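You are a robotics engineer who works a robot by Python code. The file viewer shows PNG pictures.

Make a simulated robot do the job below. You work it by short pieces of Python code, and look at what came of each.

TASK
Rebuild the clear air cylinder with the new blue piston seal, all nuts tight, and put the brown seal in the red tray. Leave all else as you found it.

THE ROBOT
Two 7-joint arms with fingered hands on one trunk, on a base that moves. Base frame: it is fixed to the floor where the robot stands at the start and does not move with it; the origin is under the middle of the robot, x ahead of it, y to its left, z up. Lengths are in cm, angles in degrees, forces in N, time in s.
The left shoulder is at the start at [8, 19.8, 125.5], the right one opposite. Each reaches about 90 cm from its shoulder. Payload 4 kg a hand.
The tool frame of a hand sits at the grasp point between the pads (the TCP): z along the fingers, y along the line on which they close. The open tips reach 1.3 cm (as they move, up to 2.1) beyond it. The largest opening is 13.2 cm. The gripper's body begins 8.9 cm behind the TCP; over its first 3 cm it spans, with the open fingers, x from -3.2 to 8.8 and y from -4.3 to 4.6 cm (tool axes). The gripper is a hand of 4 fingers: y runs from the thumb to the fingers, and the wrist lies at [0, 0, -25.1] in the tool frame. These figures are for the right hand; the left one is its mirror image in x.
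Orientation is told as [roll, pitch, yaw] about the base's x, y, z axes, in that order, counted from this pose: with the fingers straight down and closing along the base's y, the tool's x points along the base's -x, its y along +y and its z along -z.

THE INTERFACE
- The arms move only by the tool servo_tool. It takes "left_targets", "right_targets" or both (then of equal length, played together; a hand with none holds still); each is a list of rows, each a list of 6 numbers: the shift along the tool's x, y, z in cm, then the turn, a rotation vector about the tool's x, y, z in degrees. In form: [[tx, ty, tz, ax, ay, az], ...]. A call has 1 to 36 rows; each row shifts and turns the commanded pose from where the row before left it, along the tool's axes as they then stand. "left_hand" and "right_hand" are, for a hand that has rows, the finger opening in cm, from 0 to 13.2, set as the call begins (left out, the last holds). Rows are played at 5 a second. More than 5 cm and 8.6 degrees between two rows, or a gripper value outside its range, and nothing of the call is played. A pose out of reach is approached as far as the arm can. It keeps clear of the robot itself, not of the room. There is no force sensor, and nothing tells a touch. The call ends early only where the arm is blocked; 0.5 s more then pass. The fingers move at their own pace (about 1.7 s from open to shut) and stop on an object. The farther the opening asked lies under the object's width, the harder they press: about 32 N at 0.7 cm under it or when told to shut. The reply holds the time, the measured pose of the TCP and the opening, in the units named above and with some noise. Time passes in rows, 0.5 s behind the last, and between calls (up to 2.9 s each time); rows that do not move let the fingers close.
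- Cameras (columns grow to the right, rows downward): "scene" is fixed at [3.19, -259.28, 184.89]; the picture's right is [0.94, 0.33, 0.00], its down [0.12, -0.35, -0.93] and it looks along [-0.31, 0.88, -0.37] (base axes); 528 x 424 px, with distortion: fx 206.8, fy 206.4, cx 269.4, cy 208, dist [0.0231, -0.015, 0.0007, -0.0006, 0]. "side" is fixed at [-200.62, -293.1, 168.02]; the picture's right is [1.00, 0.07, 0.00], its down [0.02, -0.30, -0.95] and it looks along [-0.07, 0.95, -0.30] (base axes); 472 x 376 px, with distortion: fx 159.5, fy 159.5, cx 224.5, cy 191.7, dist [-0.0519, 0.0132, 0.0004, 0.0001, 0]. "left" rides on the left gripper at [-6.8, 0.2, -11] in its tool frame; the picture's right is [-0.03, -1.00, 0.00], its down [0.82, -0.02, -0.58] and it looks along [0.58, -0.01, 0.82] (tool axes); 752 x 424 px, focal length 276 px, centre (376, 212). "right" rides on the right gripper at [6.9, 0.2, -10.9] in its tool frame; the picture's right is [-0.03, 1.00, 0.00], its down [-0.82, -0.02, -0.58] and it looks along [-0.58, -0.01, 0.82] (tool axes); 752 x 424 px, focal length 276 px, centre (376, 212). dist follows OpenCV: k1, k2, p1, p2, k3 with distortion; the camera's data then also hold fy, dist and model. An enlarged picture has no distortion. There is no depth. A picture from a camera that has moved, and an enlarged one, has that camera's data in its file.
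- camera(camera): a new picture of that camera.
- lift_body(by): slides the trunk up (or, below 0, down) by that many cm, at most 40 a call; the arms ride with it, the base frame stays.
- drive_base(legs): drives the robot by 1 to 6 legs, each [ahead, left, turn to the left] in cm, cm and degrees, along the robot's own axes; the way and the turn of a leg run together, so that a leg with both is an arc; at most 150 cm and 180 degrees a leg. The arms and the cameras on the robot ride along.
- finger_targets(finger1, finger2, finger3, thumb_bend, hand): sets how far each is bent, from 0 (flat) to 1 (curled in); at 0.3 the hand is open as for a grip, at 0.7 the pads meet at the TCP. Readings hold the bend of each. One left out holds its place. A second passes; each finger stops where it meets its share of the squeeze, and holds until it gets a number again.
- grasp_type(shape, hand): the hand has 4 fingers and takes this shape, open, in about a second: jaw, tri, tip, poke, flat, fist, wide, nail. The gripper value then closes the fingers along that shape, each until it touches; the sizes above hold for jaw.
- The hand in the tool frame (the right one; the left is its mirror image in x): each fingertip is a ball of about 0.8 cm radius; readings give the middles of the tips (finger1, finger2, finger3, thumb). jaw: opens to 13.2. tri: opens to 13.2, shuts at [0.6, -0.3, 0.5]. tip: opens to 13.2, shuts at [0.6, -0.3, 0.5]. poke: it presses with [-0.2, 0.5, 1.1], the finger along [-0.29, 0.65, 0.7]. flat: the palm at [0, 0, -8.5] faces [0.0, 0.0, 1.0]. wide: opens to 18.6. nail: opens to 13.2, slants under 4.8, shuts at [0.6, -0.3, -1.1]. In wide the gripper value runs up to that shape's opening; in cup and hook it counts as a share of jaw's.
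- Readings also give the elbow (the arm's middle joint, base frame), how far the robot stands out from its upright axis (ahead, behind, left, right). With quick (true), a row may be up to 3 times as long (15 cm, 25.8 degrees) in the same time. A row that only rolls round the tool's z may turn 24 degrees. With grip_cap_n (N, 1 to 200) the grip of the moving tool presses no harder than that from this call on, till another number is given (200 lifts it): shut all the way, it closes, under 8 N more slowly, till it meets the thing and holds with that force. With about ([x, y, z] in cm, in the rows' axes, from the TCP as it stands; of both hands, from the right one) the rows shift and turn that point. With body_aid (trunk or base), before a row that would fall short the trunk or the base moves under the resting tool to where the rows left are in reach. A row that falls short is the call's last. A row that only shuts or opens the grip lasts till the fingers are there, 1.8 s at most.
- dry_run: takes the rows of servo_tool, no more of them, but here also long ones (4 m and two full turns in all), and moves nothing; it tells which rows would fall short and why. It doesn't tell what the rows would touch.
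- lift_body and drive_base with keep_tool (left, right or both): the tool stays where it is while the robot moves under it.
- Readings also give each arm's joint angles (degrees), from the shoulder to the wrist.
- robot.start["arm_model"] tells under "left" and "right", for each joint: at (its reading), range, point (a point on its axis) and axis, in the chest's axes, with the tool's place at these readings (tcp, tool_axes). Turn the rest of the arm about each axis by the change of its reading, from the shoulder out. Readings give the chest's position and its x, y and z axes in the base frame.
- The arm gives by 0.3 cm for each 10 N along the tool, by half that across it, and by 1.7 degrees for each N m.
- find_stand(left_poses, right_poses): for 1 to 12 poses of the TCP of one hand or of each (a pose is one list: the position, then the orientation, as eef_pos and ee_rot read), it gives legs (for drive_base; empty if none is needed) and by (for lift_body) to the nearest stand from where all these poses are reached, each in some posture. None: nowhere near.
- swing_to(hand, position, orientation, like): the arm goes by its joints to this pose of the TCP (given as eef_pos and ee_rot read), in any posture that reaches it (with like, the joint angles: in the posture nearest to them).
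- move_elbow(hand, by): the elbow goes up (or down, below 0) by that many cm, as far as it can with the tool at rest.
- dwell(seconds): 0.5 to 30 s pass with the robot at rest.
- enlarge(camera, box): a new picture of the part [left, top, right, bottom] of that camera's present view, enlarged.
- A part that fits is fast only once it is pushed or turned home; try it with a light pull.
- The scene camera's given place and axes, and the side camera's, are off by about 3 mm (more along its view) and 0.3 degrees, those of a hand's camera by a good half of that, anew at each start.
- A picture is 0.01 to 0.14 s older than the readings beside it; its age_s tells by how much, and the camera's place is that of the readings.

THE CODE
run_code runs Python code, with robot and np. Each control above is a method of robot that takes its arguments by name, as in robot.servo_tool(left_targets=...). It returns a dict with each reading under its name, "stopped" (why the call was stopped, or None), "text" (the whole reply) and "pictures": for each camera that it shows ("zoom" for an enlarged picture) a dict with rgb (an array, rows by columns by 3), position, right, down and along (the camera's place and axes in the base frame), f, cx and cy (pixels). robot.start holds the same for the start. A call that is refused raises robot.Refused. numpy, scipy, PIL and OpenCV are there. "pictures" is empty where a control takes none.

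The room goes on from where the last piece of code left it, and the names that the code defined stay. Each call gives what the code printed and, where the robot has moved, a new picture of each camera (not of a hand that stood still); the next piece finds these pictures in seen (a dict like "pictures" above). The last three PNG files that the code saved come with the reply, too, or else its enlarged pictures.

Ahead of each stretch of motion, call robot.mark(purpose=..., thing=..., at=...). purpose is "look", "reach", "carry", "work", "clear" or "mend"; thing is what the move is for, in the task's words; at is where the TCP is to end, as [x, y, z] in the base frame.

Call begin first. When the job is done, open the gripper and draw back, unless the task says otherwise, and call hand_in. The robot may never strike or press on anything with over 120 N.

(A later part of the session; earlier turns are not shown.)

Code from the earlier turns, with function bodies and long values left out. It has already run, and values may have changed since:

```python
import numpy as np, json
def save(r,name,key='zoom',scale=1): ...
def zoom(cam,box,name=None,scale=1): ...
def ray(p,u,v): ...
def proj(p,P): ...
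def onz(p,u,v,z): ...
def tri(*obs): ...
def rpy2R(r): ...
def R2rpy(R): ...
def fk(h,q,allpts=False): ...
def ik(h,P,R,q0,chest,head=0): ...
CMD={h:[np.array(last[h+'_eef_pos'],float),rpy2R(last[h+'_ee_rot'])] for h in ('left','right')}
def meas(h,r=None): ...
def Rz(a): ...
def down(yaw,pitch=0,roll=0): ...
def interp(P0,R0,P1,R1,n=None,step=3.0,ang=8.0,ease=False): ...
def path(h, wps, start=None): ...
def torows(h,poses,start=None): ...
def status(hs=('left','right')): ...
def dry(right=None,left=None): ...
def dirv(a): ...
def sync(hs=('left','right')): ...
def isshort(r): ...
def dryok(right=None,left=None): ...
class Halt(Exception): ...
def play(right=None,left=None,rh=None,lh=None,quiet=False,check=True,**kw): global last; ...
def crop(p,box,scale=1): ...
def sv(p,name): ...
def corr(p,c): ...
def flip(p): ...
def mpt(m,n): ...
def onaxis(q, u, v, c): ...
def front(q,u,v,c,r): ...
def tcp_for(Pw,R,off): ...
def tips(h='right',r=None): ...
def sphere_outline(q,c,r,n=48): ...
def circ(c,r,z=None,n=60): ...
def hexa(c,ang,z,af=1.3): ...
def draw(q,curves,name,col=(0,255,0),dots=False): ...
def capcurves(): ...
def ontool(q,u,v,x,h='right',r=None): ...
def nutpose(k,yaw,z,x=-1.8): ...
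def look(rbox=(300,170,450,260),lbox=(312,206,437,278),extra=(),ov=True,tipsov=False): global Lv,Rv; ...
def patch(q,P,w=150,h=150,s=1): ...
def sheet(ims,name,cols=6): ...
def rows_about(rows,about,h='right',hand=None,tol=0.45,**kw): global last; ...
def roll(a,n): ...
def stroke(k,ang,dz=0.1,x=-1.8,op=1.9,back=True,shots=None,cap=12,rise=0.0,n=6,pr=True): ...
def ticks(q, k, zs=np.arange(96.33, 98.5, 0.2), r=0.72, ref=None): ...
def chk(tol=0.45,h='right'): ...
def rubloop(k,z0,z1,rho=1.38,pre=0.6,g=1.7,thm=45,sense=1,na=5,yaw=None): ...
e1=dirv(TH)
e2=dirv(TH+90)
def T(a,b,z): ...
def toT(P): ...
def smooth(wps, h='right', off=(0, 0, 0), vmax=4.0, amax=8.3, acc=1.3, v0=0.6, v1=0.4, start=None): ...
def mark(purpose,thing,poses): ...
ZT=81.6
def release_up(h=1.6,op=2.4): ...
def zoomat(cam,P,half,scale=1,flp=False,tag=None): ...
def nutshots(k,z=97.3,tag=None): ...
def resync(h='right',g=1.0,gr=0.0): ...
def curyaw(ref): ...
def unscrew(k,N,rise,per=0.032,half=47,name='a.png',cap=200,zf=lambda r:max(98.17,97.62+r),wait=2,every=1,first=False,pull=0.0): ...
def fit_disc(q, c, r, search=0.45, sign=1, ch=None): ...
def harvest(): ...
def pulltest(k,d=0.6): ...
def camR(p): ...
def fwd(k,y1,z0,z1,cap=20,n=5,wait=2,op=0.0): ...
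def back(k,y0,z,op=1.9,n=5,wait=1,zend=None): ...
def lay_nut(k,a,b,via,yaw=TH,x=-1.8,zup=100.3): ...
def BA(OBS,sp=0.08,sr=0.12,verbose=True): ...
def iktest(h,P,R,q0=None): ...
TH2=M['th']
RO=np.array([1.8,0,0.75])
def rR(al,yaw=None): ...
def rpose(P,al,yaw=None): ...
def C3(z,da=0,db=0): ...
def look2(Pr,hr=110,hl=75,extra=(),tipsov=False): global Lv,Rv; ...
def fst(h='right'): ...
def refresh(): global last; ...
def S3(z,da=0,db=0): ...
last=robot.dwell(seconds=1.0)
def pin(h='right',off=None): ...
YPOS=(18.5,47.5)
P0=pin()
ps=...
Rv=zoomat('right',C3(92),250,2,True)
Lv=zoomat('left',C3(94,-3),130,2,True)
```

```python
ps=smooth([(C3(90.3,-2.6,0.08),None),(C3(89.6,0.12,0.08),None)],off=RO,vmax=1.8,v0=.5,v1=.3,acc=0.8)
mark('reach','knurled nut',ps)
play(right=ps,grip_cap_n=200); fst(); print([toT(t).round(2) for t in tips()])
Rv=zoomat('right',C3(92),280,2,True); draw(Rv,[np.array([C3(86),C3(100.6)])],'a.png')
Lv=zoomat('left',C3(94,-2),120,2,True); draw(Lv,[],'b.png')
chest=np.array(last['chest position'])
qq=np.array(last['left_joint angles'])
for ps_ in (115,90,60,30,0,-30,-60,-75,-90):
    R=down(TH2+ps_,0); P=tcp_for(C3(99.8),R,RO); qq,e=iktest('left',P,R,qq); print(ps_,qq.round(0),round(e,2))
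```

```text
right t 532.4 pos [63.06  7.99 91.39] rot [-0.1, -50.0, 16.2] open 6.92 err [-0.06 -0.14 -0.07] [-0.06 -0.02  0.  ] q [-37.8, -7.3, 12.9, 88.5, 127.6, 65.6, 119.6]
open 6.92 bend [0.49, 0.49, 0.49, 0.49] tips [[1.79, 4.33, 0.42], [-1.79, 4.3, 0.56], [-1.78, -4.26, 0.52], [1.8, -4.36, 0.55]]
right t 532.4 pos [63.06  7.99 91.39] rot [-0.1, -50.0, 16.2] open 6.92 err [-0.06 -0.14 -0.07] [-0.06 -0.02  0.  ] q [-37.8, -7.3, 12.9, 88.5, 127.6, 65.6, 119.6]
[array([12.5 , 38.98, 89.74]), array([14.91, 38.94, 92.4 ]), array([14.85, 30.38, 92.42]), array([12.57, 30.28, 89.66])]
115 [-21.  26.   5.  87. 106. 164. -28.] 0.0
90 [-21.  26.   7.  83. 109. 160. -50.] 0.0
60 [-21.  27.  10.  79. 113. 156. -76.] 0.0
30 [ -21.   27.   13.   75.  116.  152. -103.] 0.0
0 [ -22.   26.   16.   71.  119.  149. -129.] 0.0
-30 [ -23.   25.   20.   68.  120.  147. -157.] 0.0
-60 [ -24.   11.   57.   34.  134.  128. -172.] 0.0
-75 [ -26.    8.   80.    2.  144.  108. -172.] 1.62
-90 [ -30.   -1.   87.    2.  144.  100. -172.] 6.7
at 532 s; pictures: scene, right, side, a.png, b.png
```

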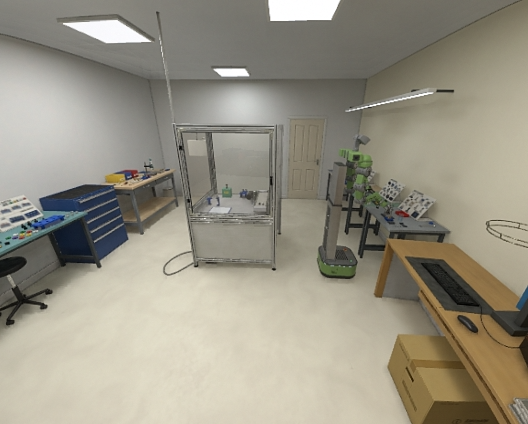

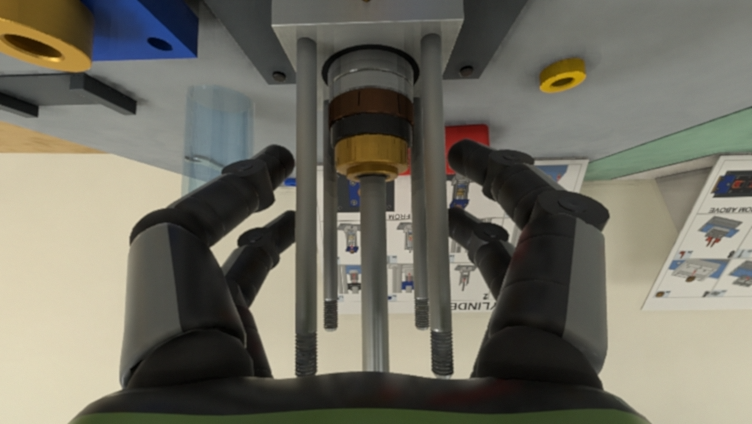

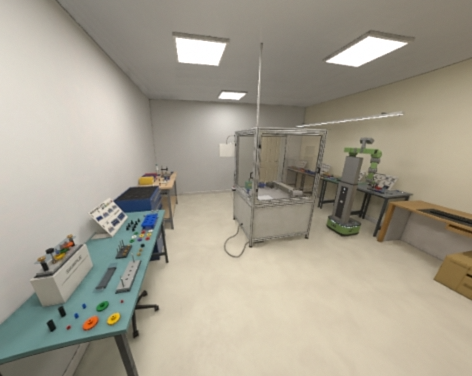

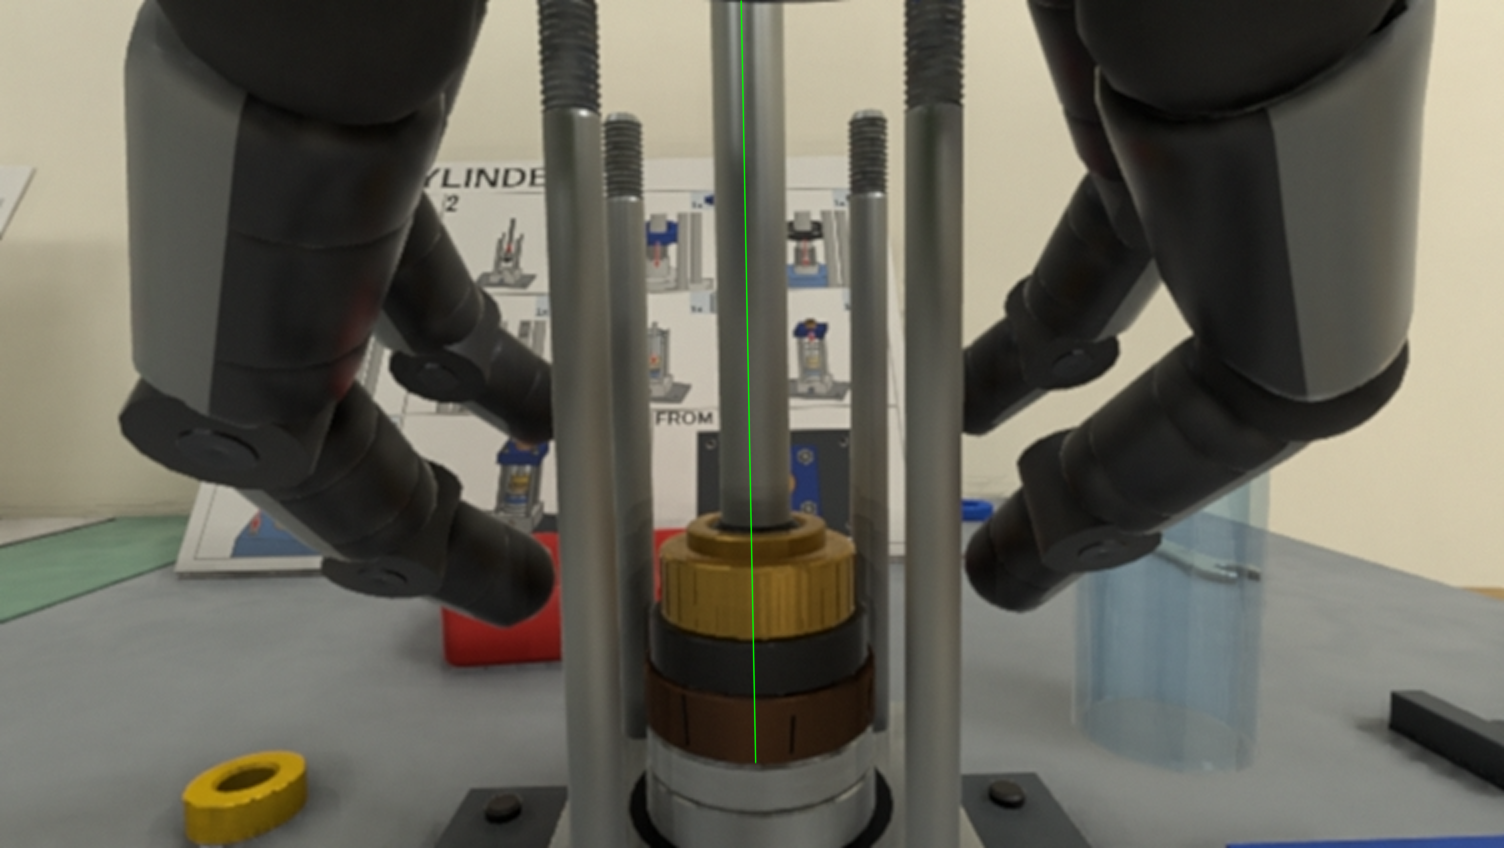

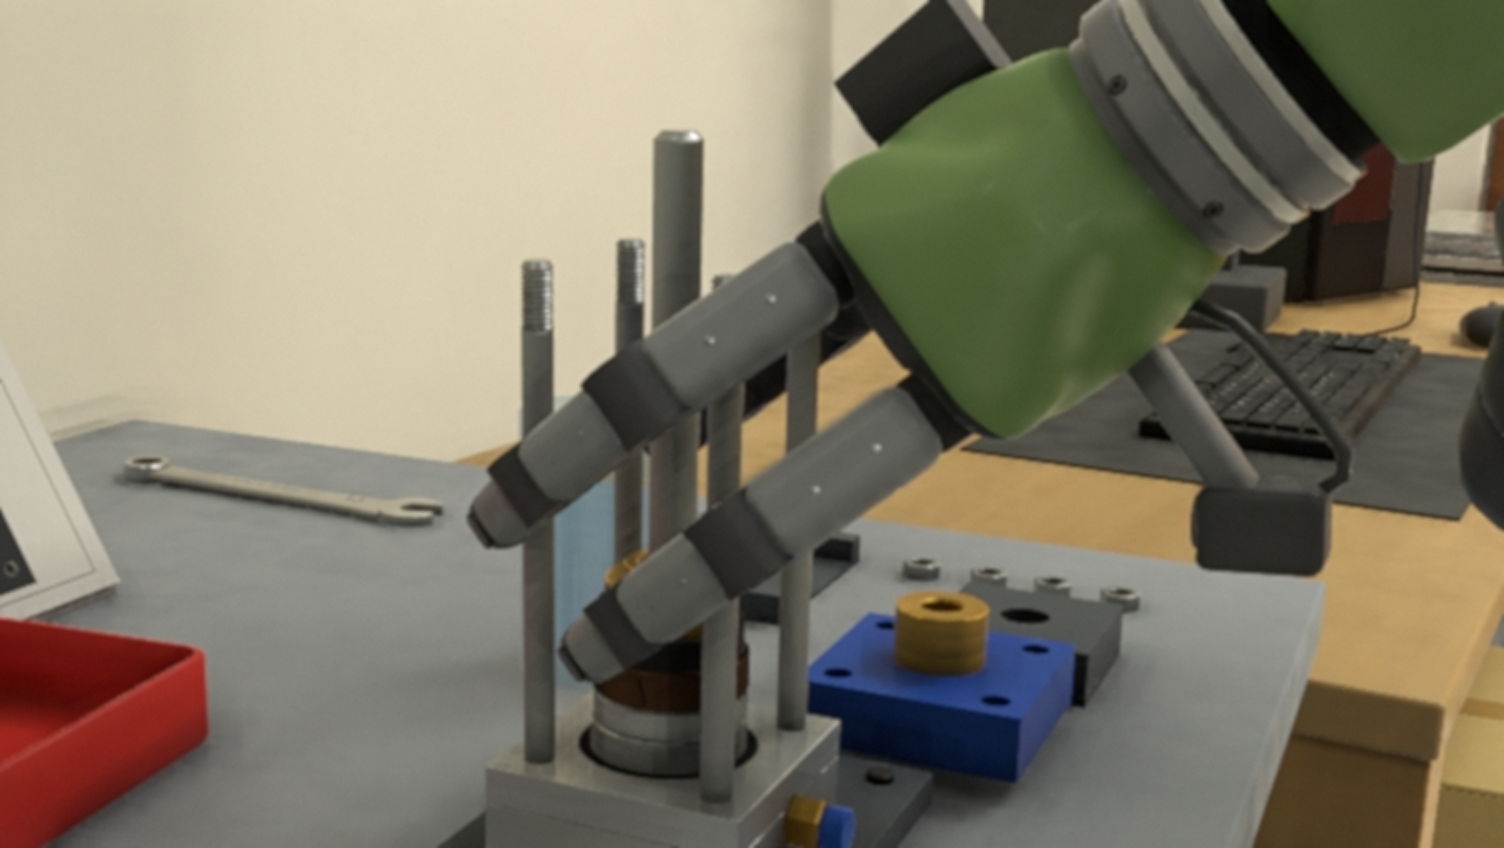

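```python
p1=rpose(C3(89.75,0.2,0.1),50)
mark('reach','knurled nut',[p1]); play(right=[p1],quiet=True)
last=robot.finger_targets(finger1=0.604,thumb_bend=0.604,hand='right'); fst()
Rv=zoomat('right',C3(90),120,2,True); draw(Rv,[np.array([C3(86),C3(100.6)])],'a.png')
Lv=zoomat('left',C3(89.5),63,2,True); draw(Lv,[],'b.png')
def lR(psi): return down(TH2+psi,0)
def lpose(P,psi): R=lR(psi); return tcp_for(P,R,RO),R
sync(['left'])
psl=smooth([(T(7,55,104),down(TH2+105,25)),(T(13,44,106.5),down(TH2+88,5)),(C3(105,0.2,1.5),lR(78)),(C3(102.8),lR(75))],h='left',off=RO,vmax=3.5,v0=.6,v1=.4,acc=1.0)
print([toT(P+R@RO).round(1).tolist() for P,R in psl])
print(dryok(left=psl))
tst=psl+[lpose(C3(99.9),75)]+[lpose(C3(99.9),y) for y in np.linspace(75,-40,16)[1:]]
print(len(tst),robot.dry_run(left_targets=torows('left',tst))['text'])
```

```text
open 3.3 bend [0.6, 0.49, 0.49, 0.61] tips [[1.77, 2.5, 0.51], [-1.79, 4.3, 0.56], [-1.78, -4.26, 0.52], [1.92, -2.32, 0.57]]
right t 534.2 pos [63.13  8.01 91.59] rot [-0.2, -50.1, 16.2] open 3.3 err [-0.06 -0.16 -0.02] [-0.1  -0.13 -0.07] q [-37.8, -7.4, 13.1, 88.6, 127.6, 65.9, 119.2]
[[2.3, 58.4, 100.3], [3.7, 57.6, 101.5], [5.6, 56.2, 103.1], [7.8, 54.2, 104.4], [9.8, 51.7, 105.3], [11.4, 48.8, 106.0], [12.6, 45.8, 106.4], [13.1, 42.5, 106.4], [13.1, 39.5, 106.0], [13.0, 37.2, 105.4], [12.8, 35.6, 104.5], [12.8, 35.0, 103.4], [12.7, 34.7, 102.8]]
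True
29 every row is in reach
left fingertips at the last pose, as now bent (base frame): [[68.5, 13.2, 100.2], [65.2, 14.7, 100.2], [59.2, 1.2, 100.2], [62.5, -0.3, 100.2]]
at 534 s; pictures: scene, right, side, a.png, b.png
```

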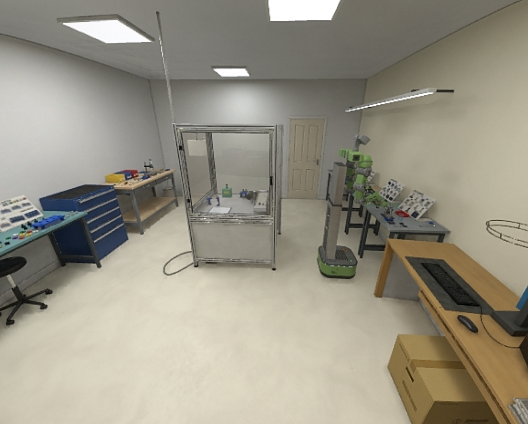

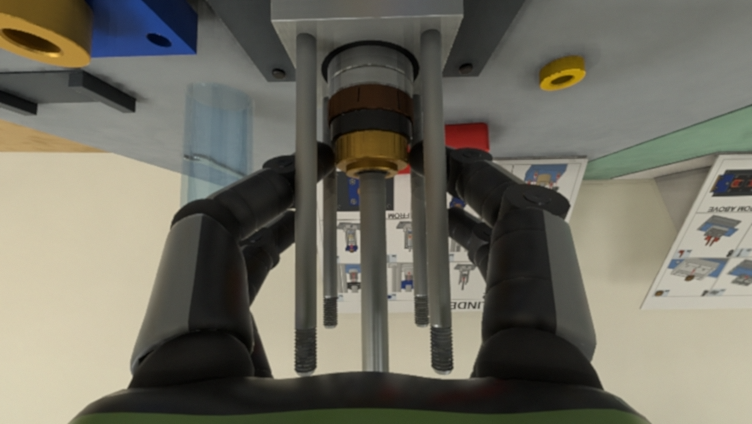

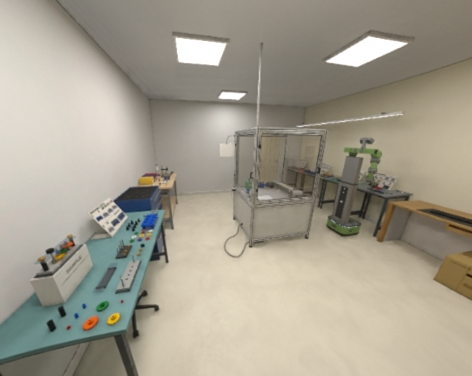

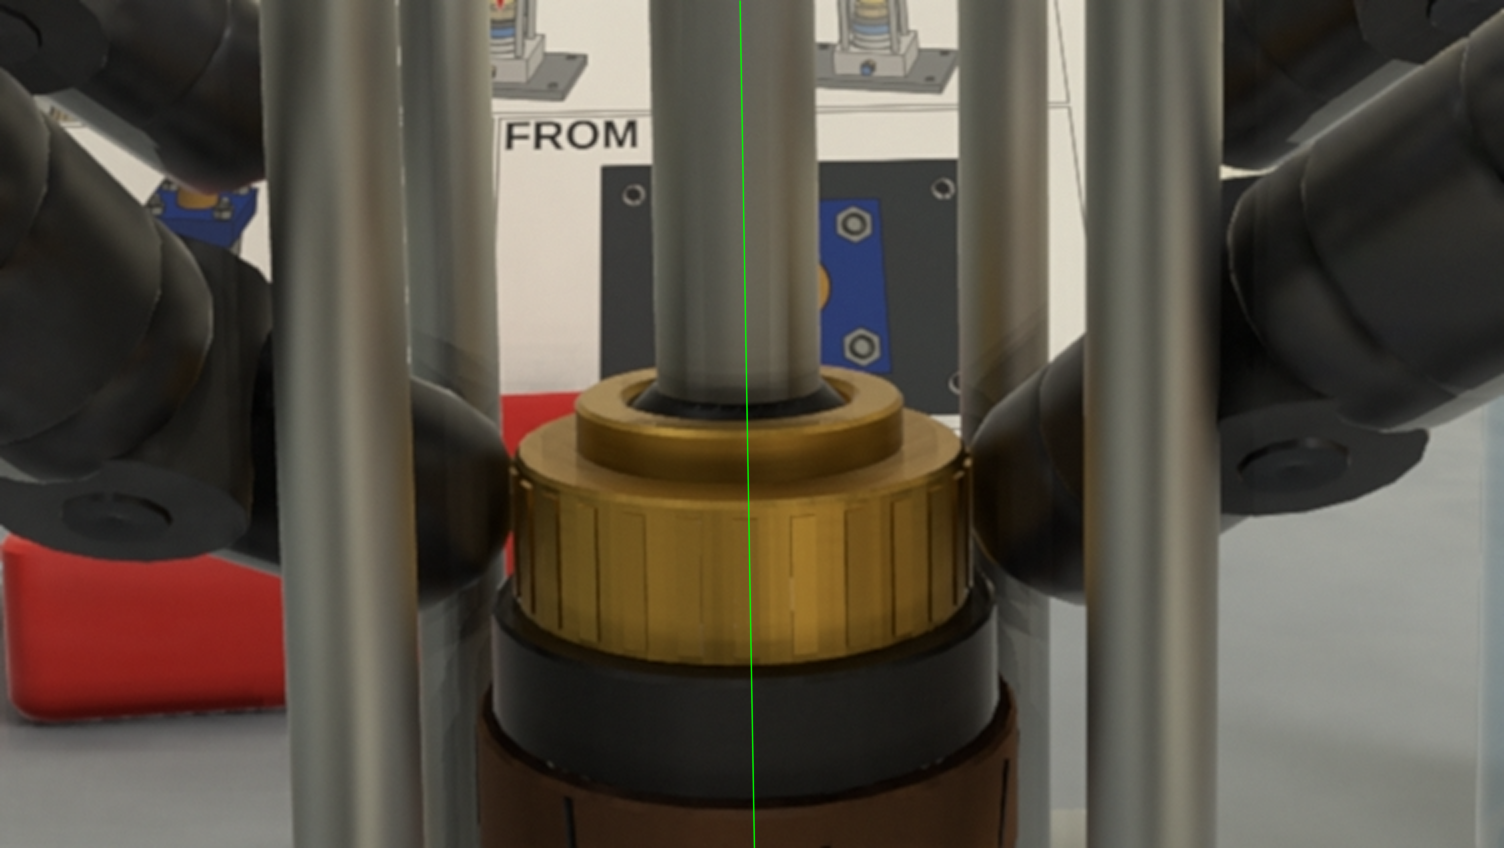

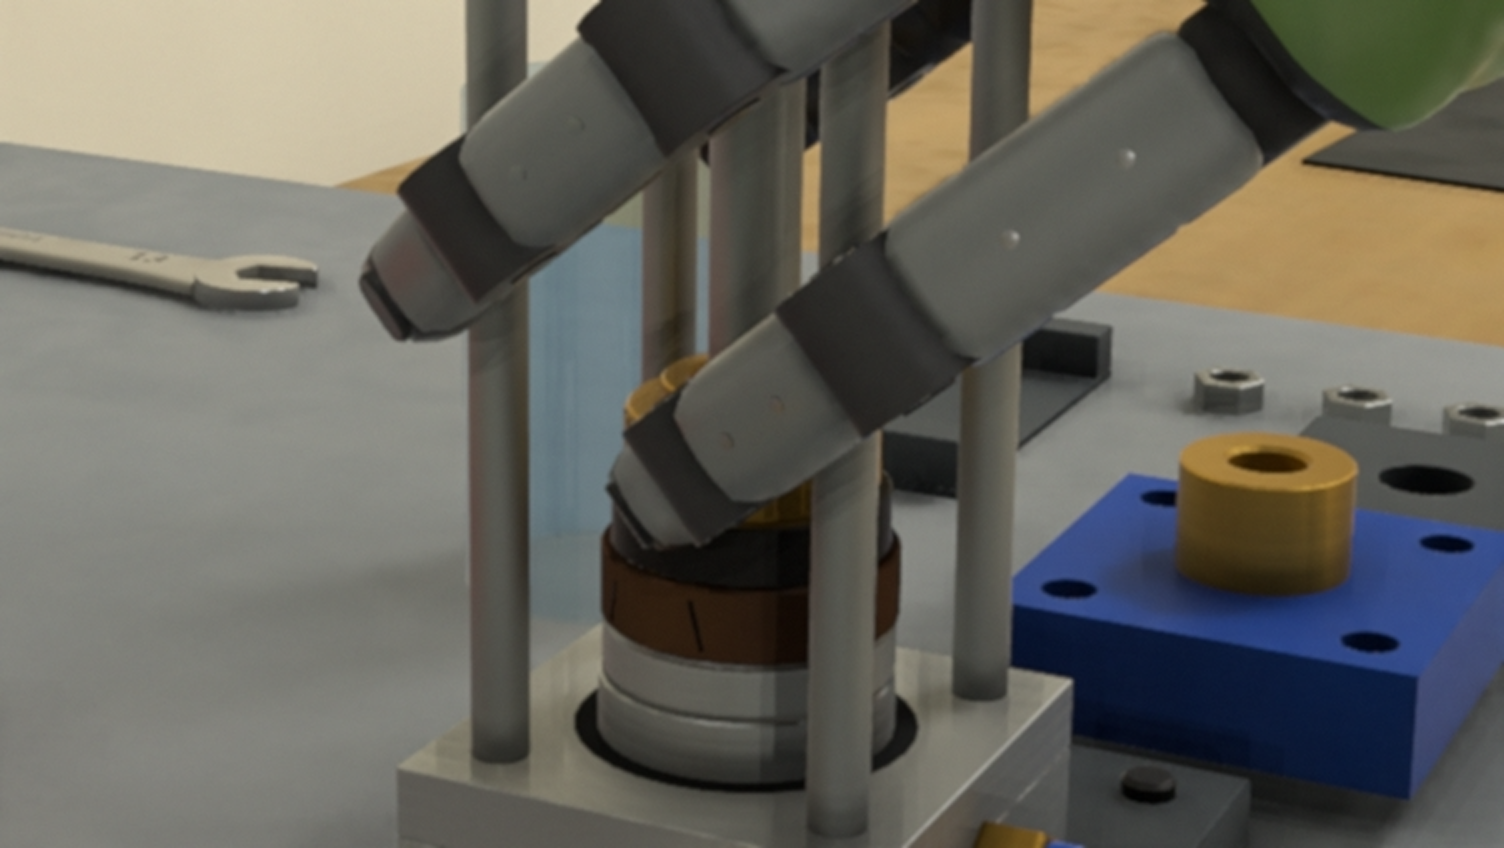

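```python
mark('reach','piston rod',psl)
play(left=psl,lh=2.8); fst('left'); fst()
print([toT(t).round(2) for t in tips('left')])
Lv=zoomat('left',C3(100),130,2,True); draw(Lv,[np.array([C3(97),C3(100.63)]),circ(C3(100.63),0.4)]+[sphere_outline(Lv,t,.7) for t in tips('left')],'b.png')
zoom('scene',[366,182,406,220],'c.png',2)
Rv=zoomat('right',C3(95),376,2,True); draw(Rv,[],'a.png')
```

```text
left t 537.4 pos [ 62.27   9.77 103.67] rot [-0.1, 0.1, 91.2] open 2.88 err [-0.16  0.11  0.12] [-0.1  -0.1   0.08] q [-20.2, 12.2, 41.8, 60.5, 116.8, 151.7, -57.8]
open 2.88 bend [0.62, 0.62, 0.62, 0.61] tips [[-1.75, 2.18, 0.52], [1.78, 2.2, 0.55], [1.78, -2.22, 0.52], [-1.85, -2.19, 0.44]]
left t 537.4 pos [ 62.27   9.77 103.67] rot [-0.1, 0.1, 91.2] open 2.88 err [-0.16  0.11  0.12] [-0.1  -0.1   0.08] q [-20.2, 12.2, 41.8, 60.5, 116.8, 151.7, -57.8]
open 3.45 bend [0.6, 0.49, 0.49, 0.61] tips [[1.77, 2.5, 0.51], [-1.79, 4.3, 0.56], [-1.78, -4.26, 0.52], [1.76, -2.52, 0.52]]
right t 537.4 pos [63.17  8.03 91.56] rot [-0.1, -49.9, 16.3] open 3.45 err [-0.02 -0.14 -0.05] [-0.09  0.08  0.1 ] q [-37.9, 5.3, -12.1, 100.9, 127.5, 65.7, 119.6]
[array([ 11.41,  38.83, 103.14]), array([ 10.47,  35.43, 103.12]), array([ 14.74,  34.28, 103.16]), array([ 15.66,  37.79, 103.23])]
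at 537 s; pictures: scene, left, side, b.png, c.png, a.png
```

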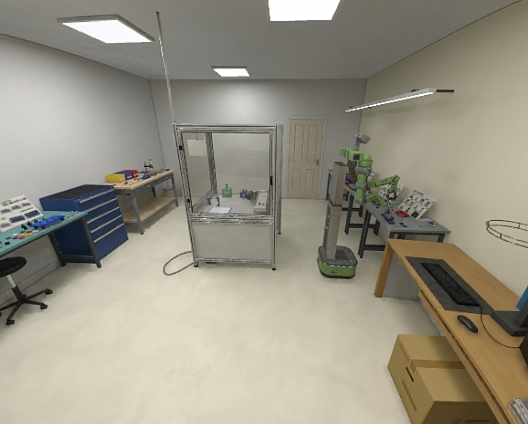

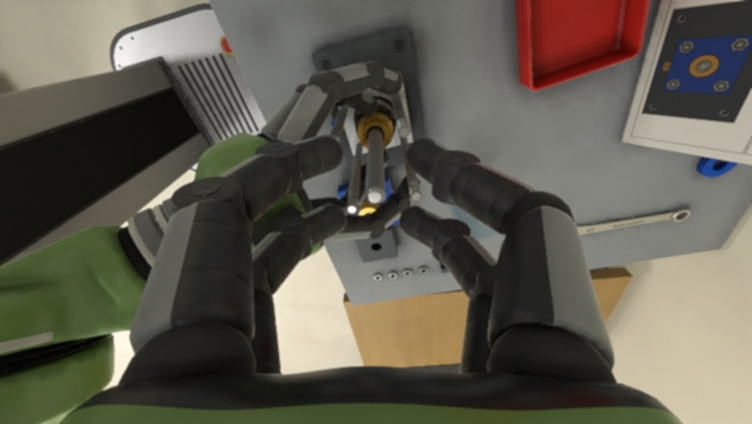

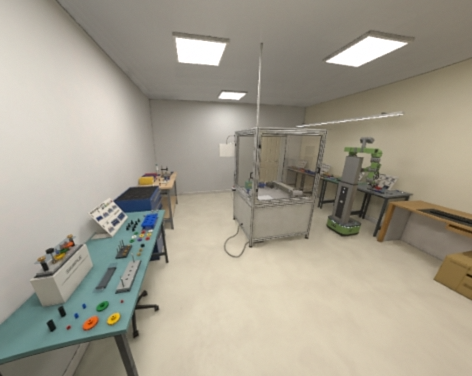

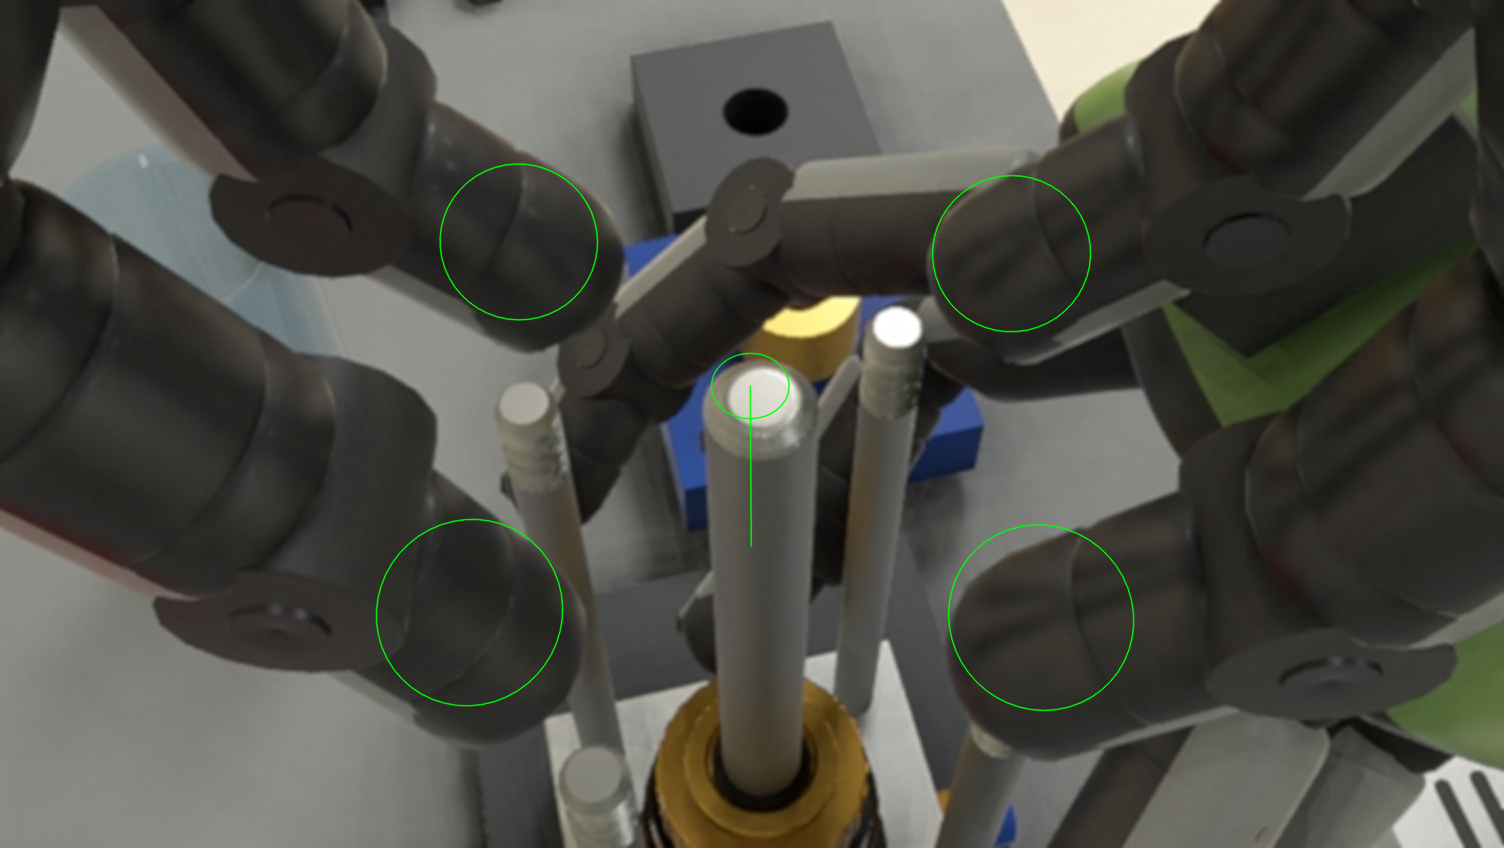

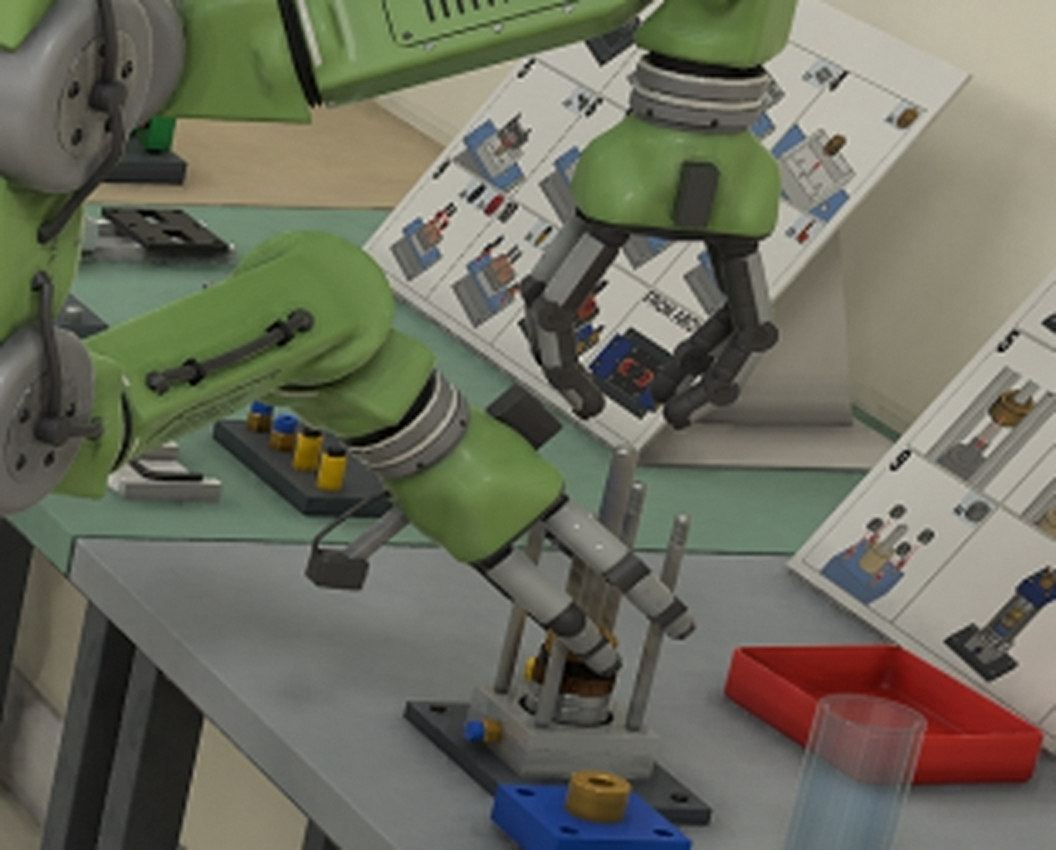

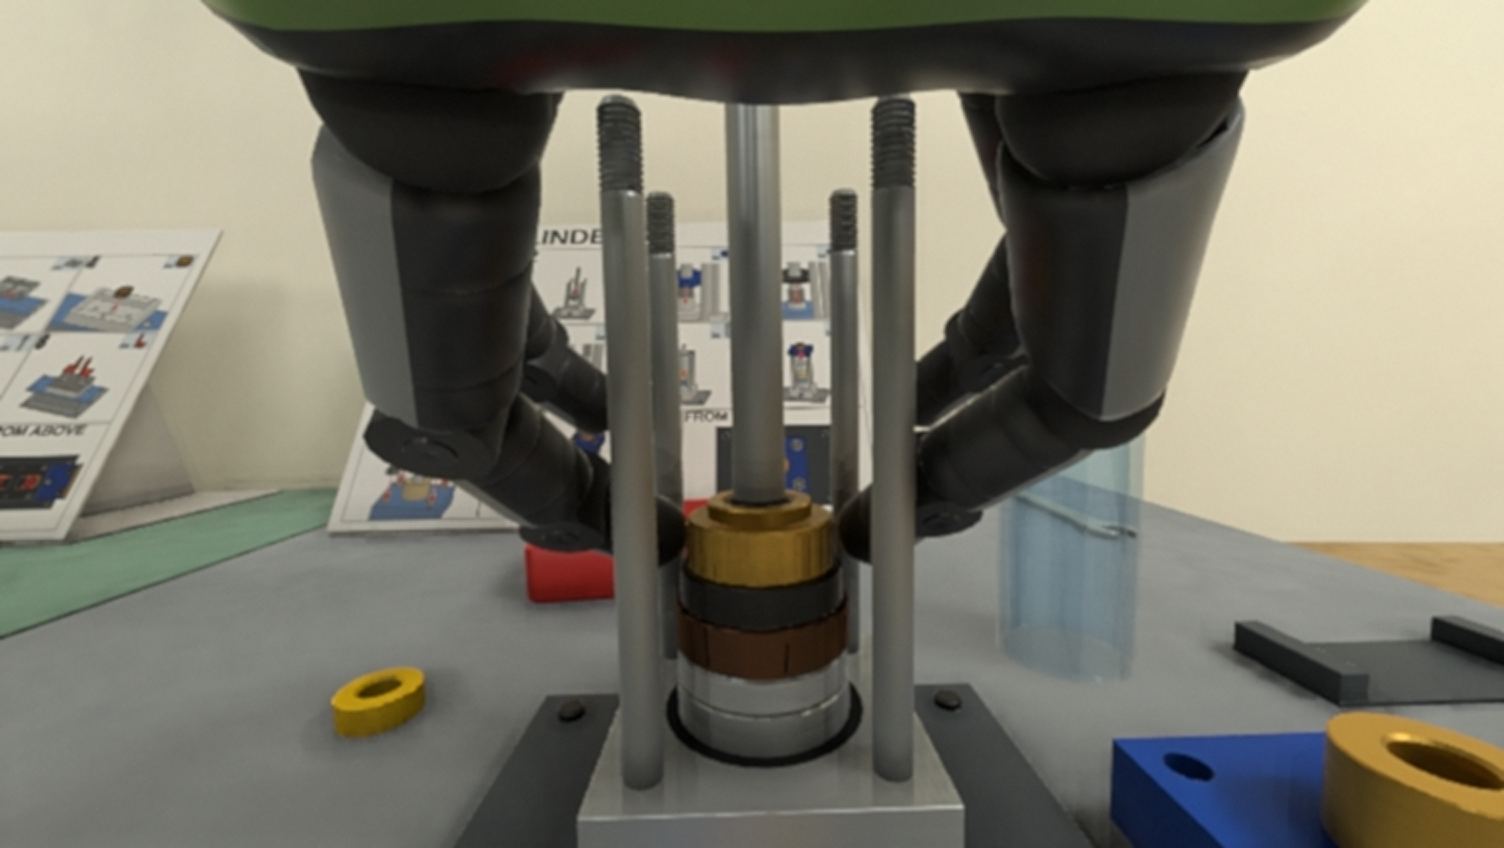

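```python
robot.mark(purpose='work',thing='knurled nut',at=[round(float(v),2) for v in CMD['right'][0]])
last=robot.finger_targets(finger1=0.622,thumb_bend=0.620,hand='right'); fst()
resync('left',g=0.8)
psl=smooth([(C3(99.95),lR(75))],h='left',off=RO,vmax=1.2,v0=.5,v1=.3)
mark('reach','piston rod',psl)
play(left=psl,lh=2.2); fst('left'); fst()
print([toT(t).round(2) for t in tips('left')])
Lv=zoomat('left',C3(100),130,2,True); draw(Lv,[np.array([C3(97),C3(100.63)]),circ(C3(100.63),0.4)]+[sphere_outline(Lv,t,.7) for t in tips('left')],'b.png')
zoom('scene',[376,188,400,212],'c.png',2)
Rv=zoomat('right',C3(89),120,2,True); draw(Rv,[np.array([C3(86),C3(100.6)])],'a.png'); K0=Rv
```

```text
open 2.92 bend [0.61, 0.49, 0.49, 0.62] tips [[1.84, 2.2, 0.61], [-1.79, 4.3, 0.56], [-1.78, -4.26, 0.52], [1.86, -2.16, 0.56]]
right t 538.7 pos [63.25  8.08 91.58] rot [0.0, -50.0, 16.2] open 2.92 err [ 0.06 -0.09 -0.03] [ 0.   -0.    0.08] q [-37.8, 5.2, -12.1, 101.0, 127.8, 65.5, 119.4]
left t 539.9 pos [ 62.64   9.53 101.7 ] rot [-0.9, 0.5, 91.3] open 2.13 err [ 0.21 -0.13  1.  ] [-0.48 -0.91  0.18] q [-20.0, 13.7, 37.2, 62.3, 120.8, 147.4, -54.3]
open 2.13 bend [0.63, 0.63, 0.72, 0.64] tips [[-1.7, 1.84, 0.58], [1.76, 1.98, 0.59], [1.78, -0.79, -0.11], [-1.78, -1.87, 0.46]]
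left t 539.9 pos [ 62.64   9.53 101.7 ] rot [-0.9, 0.5, 91.3] open 2.13 err [ 0.21 -0.13  1.  ] [-0.48 -0.91  0.18] q [-20.0, 13.7, 37.2, 62.3, 120.8, 147.4, -54.3]
open 2.88 bend [0.61, 0.49, 0.49, 0.62] tips [[1.83, 2.3, 0.64], [-1.79, 4.3, 0.56], [-1.78, -4.26, 0.52], [1.87, -2.11, 0.51]]
right t 539.9 pos [63.16  7.94 91.65] rot [-0.1, -50.1, 16.5] open 2.88 err [-0.03 -0.23  0.04] [-0.03 -0.11  0.3 ] q [-37.6, 5.1, -11.7, 102.0, 128.0, 66.7, 117.8]
[array([ 12.02,  38.35, 101.08]), array([ 10.99,  35.05, 101.09]), array([ 13.65,  34.32, 101.84]), array([ 15.62,  37.47, 101.25])]
at 540 s; pictures: scene, right, left, side, b.png, c.png, a.png
```

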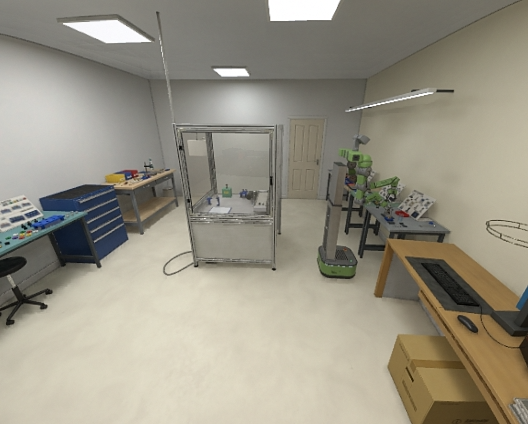

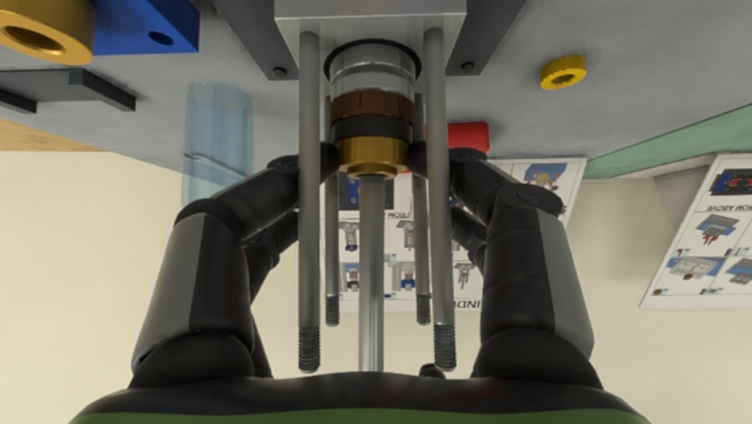

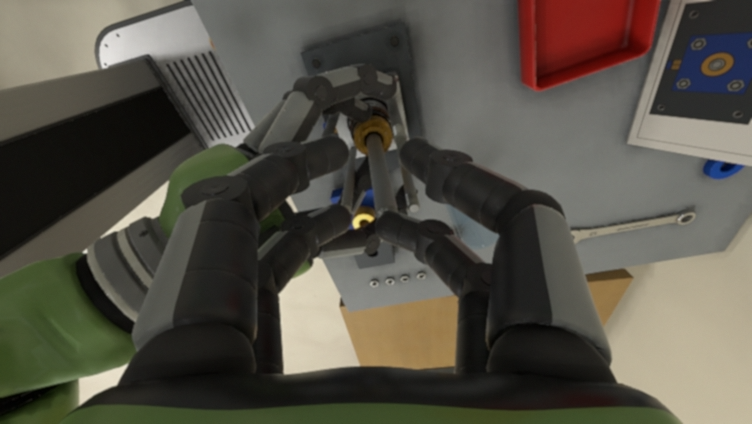

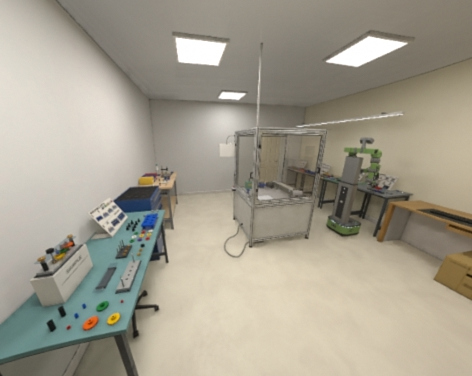

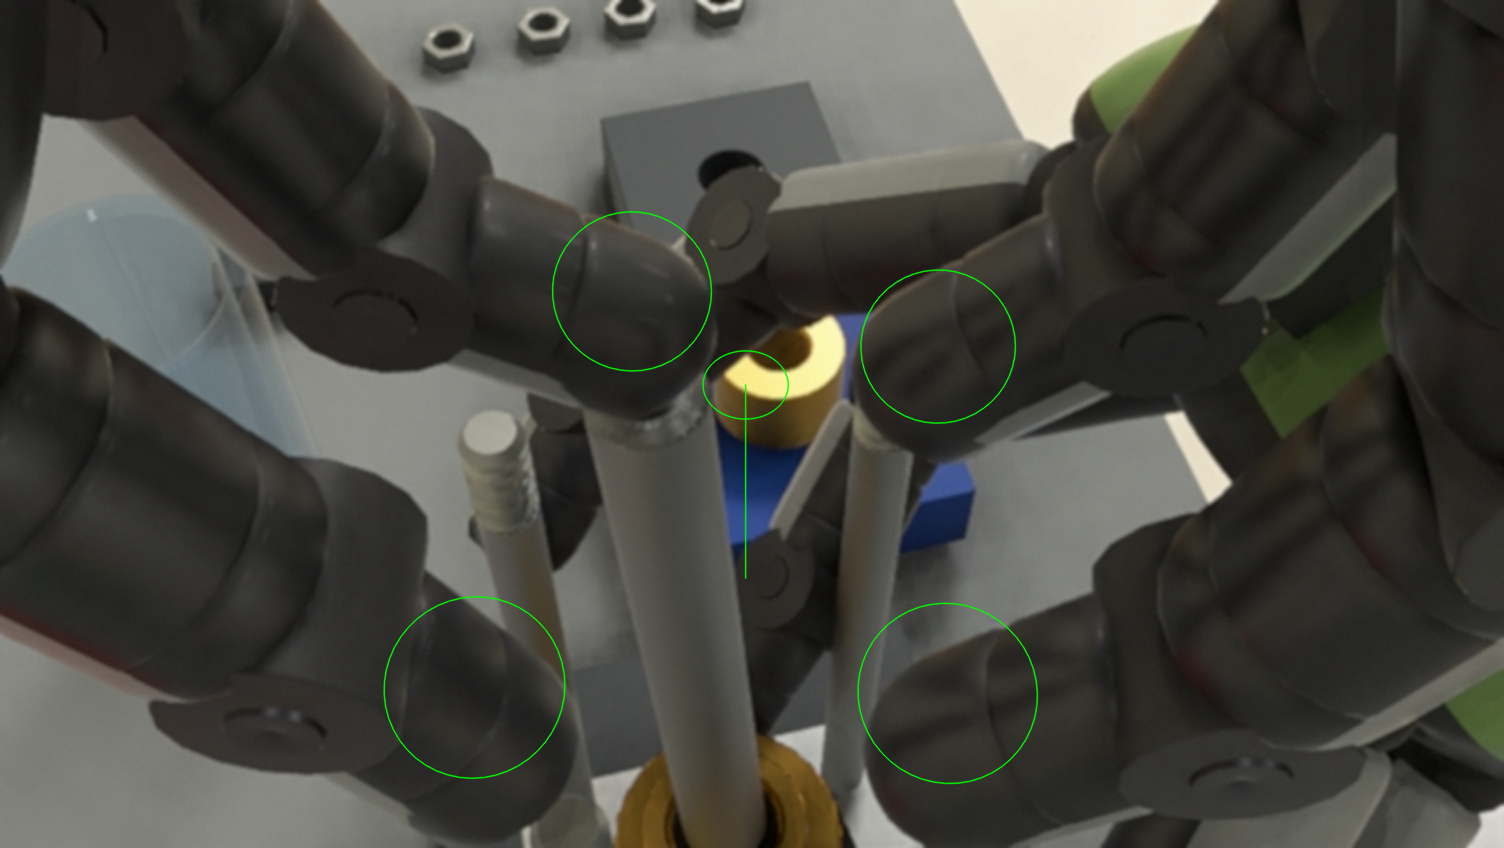

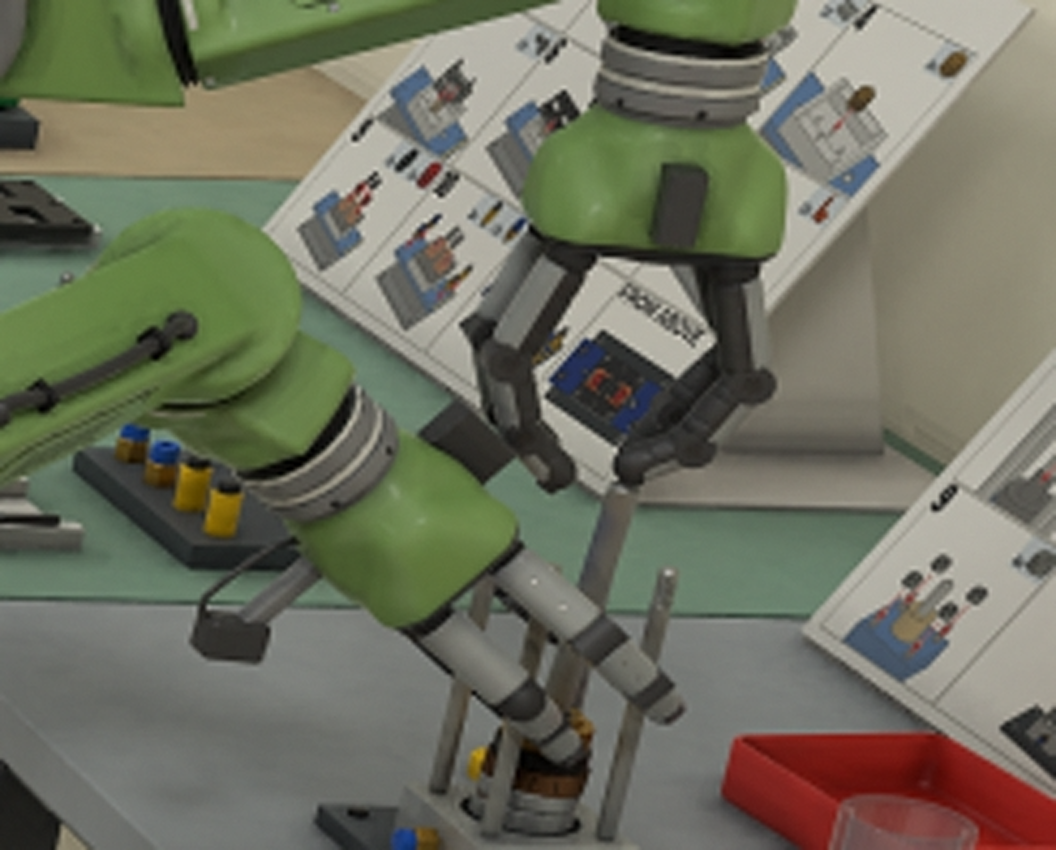

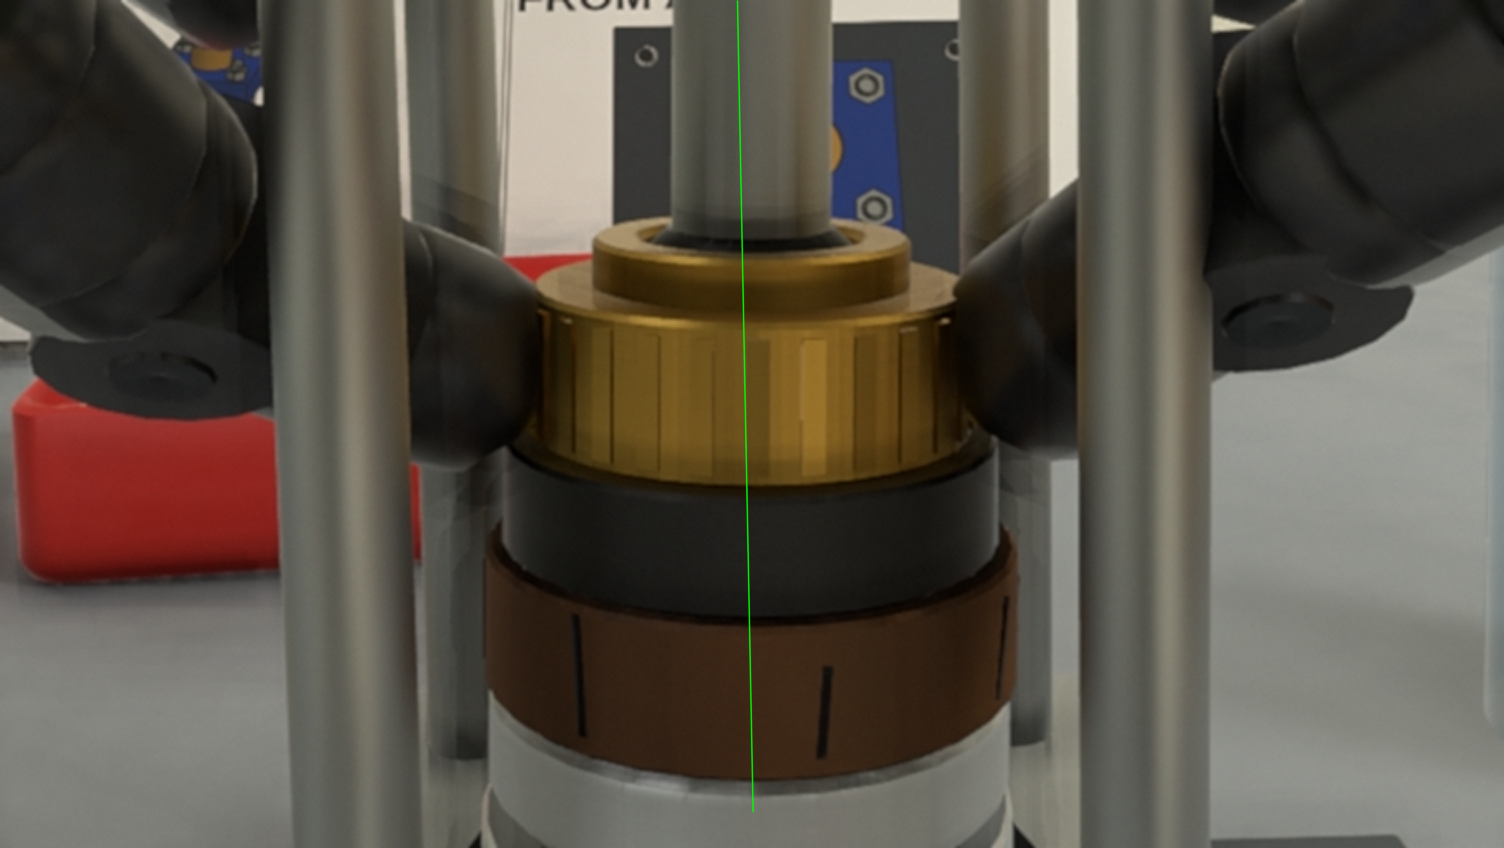

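```python
psl=[lpose(C3(z),75) for z in (100.8,101.6,102.2,102.3)]
Pr0=pin(); pr=[rpose(Pr0+d*e1,50) for d in (0,0,-0.15,-0.3)]
mark('mend','piston rod',psl)
play(left=psl,right=pr,lh=2.8); fst('left'); fst()
def rodtop(z=100.63,show='b.png'):
    global Lv
    Lv=zoomat('left',C3(100),110,2,True)
    u,s=fit_disc(Lv,C3(z),0.33,search=1.3,sign=1)
    Pt=onz(Lv,*u,z); d=Pt-C3(z)
    if show: draw(Lv,[np.array([C3(97),C3(100.63)]),circ(Pt,0.33)],show)
    return np.array([d@e1,d@e2]).round(2),round(s,2)
print(rodtop())
Rv=zoomat('right',C3(89),120,2,True); draw(Rv,[np.array([C3(86),C3(100.6)])],'a.png'); K0=Rv
```

```text
right t 542.1 pos [63.1   7.7  91.56] rot [-0.2, -50.2, 16.6] open 2.64 err [ 0.2  -0.39 -0.05] [-0.07 -0.23  0.33] q [-37.9, 4.5, -11.5, 102.8, 127.8, 67.1, 117.6]
left t 542.1 pos [ 62.52   9.69 102.98] rot [0.0, 0.0, 91.2] open 2.72 err [ 0.09  0.03 -0.07] [0.   0.   0.08] q [-20.2, 12.2, 42.0, 60.3, 116.5, 152.0, -58.1]
open 2.72 bend [0.62, 0.62, 0.61, 0.62] tips [[-1.84, 2.22, 0.63], [1.83, 2.12, 0.6], [1.78, -2.21, 0.52], [-1.75, -2.23, 0.5]]
left t 542.1 pos [ 62.52   9.69 102.98] rot [0.0, 0.0, 91.2] open 2.72 err [ 0.09  0.03 -0.07] [0.   0.   0.08] q [-20.2, 12.2, 42.0, 60.3, 116.5, 152.0, -58.1]
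open 2.64 bend [0.61, 0.49, 0.49, 0.63] tips [[1.8, 2.24, 0.47], [-1.79, 4.3, 0.56], [-1.78, -4.26, 0.52], [1.88, -2.04, 0.45]]
right t 542.1 pos [63.1   7.7  91.56] rot [-0.2, -50.2, 16.6] open 2.64 err [ 0.2  -0.39 -0.05] [-0.07 -0.23  0.33] q [-37.9, 4.5, -11.5, 102.8, 127.8, 67.1, 117.6]
(array([0.17, 0.1 ]), np.float64(0.87))
at 542 s; pictures: scene, left, side, b.png, a.png
```

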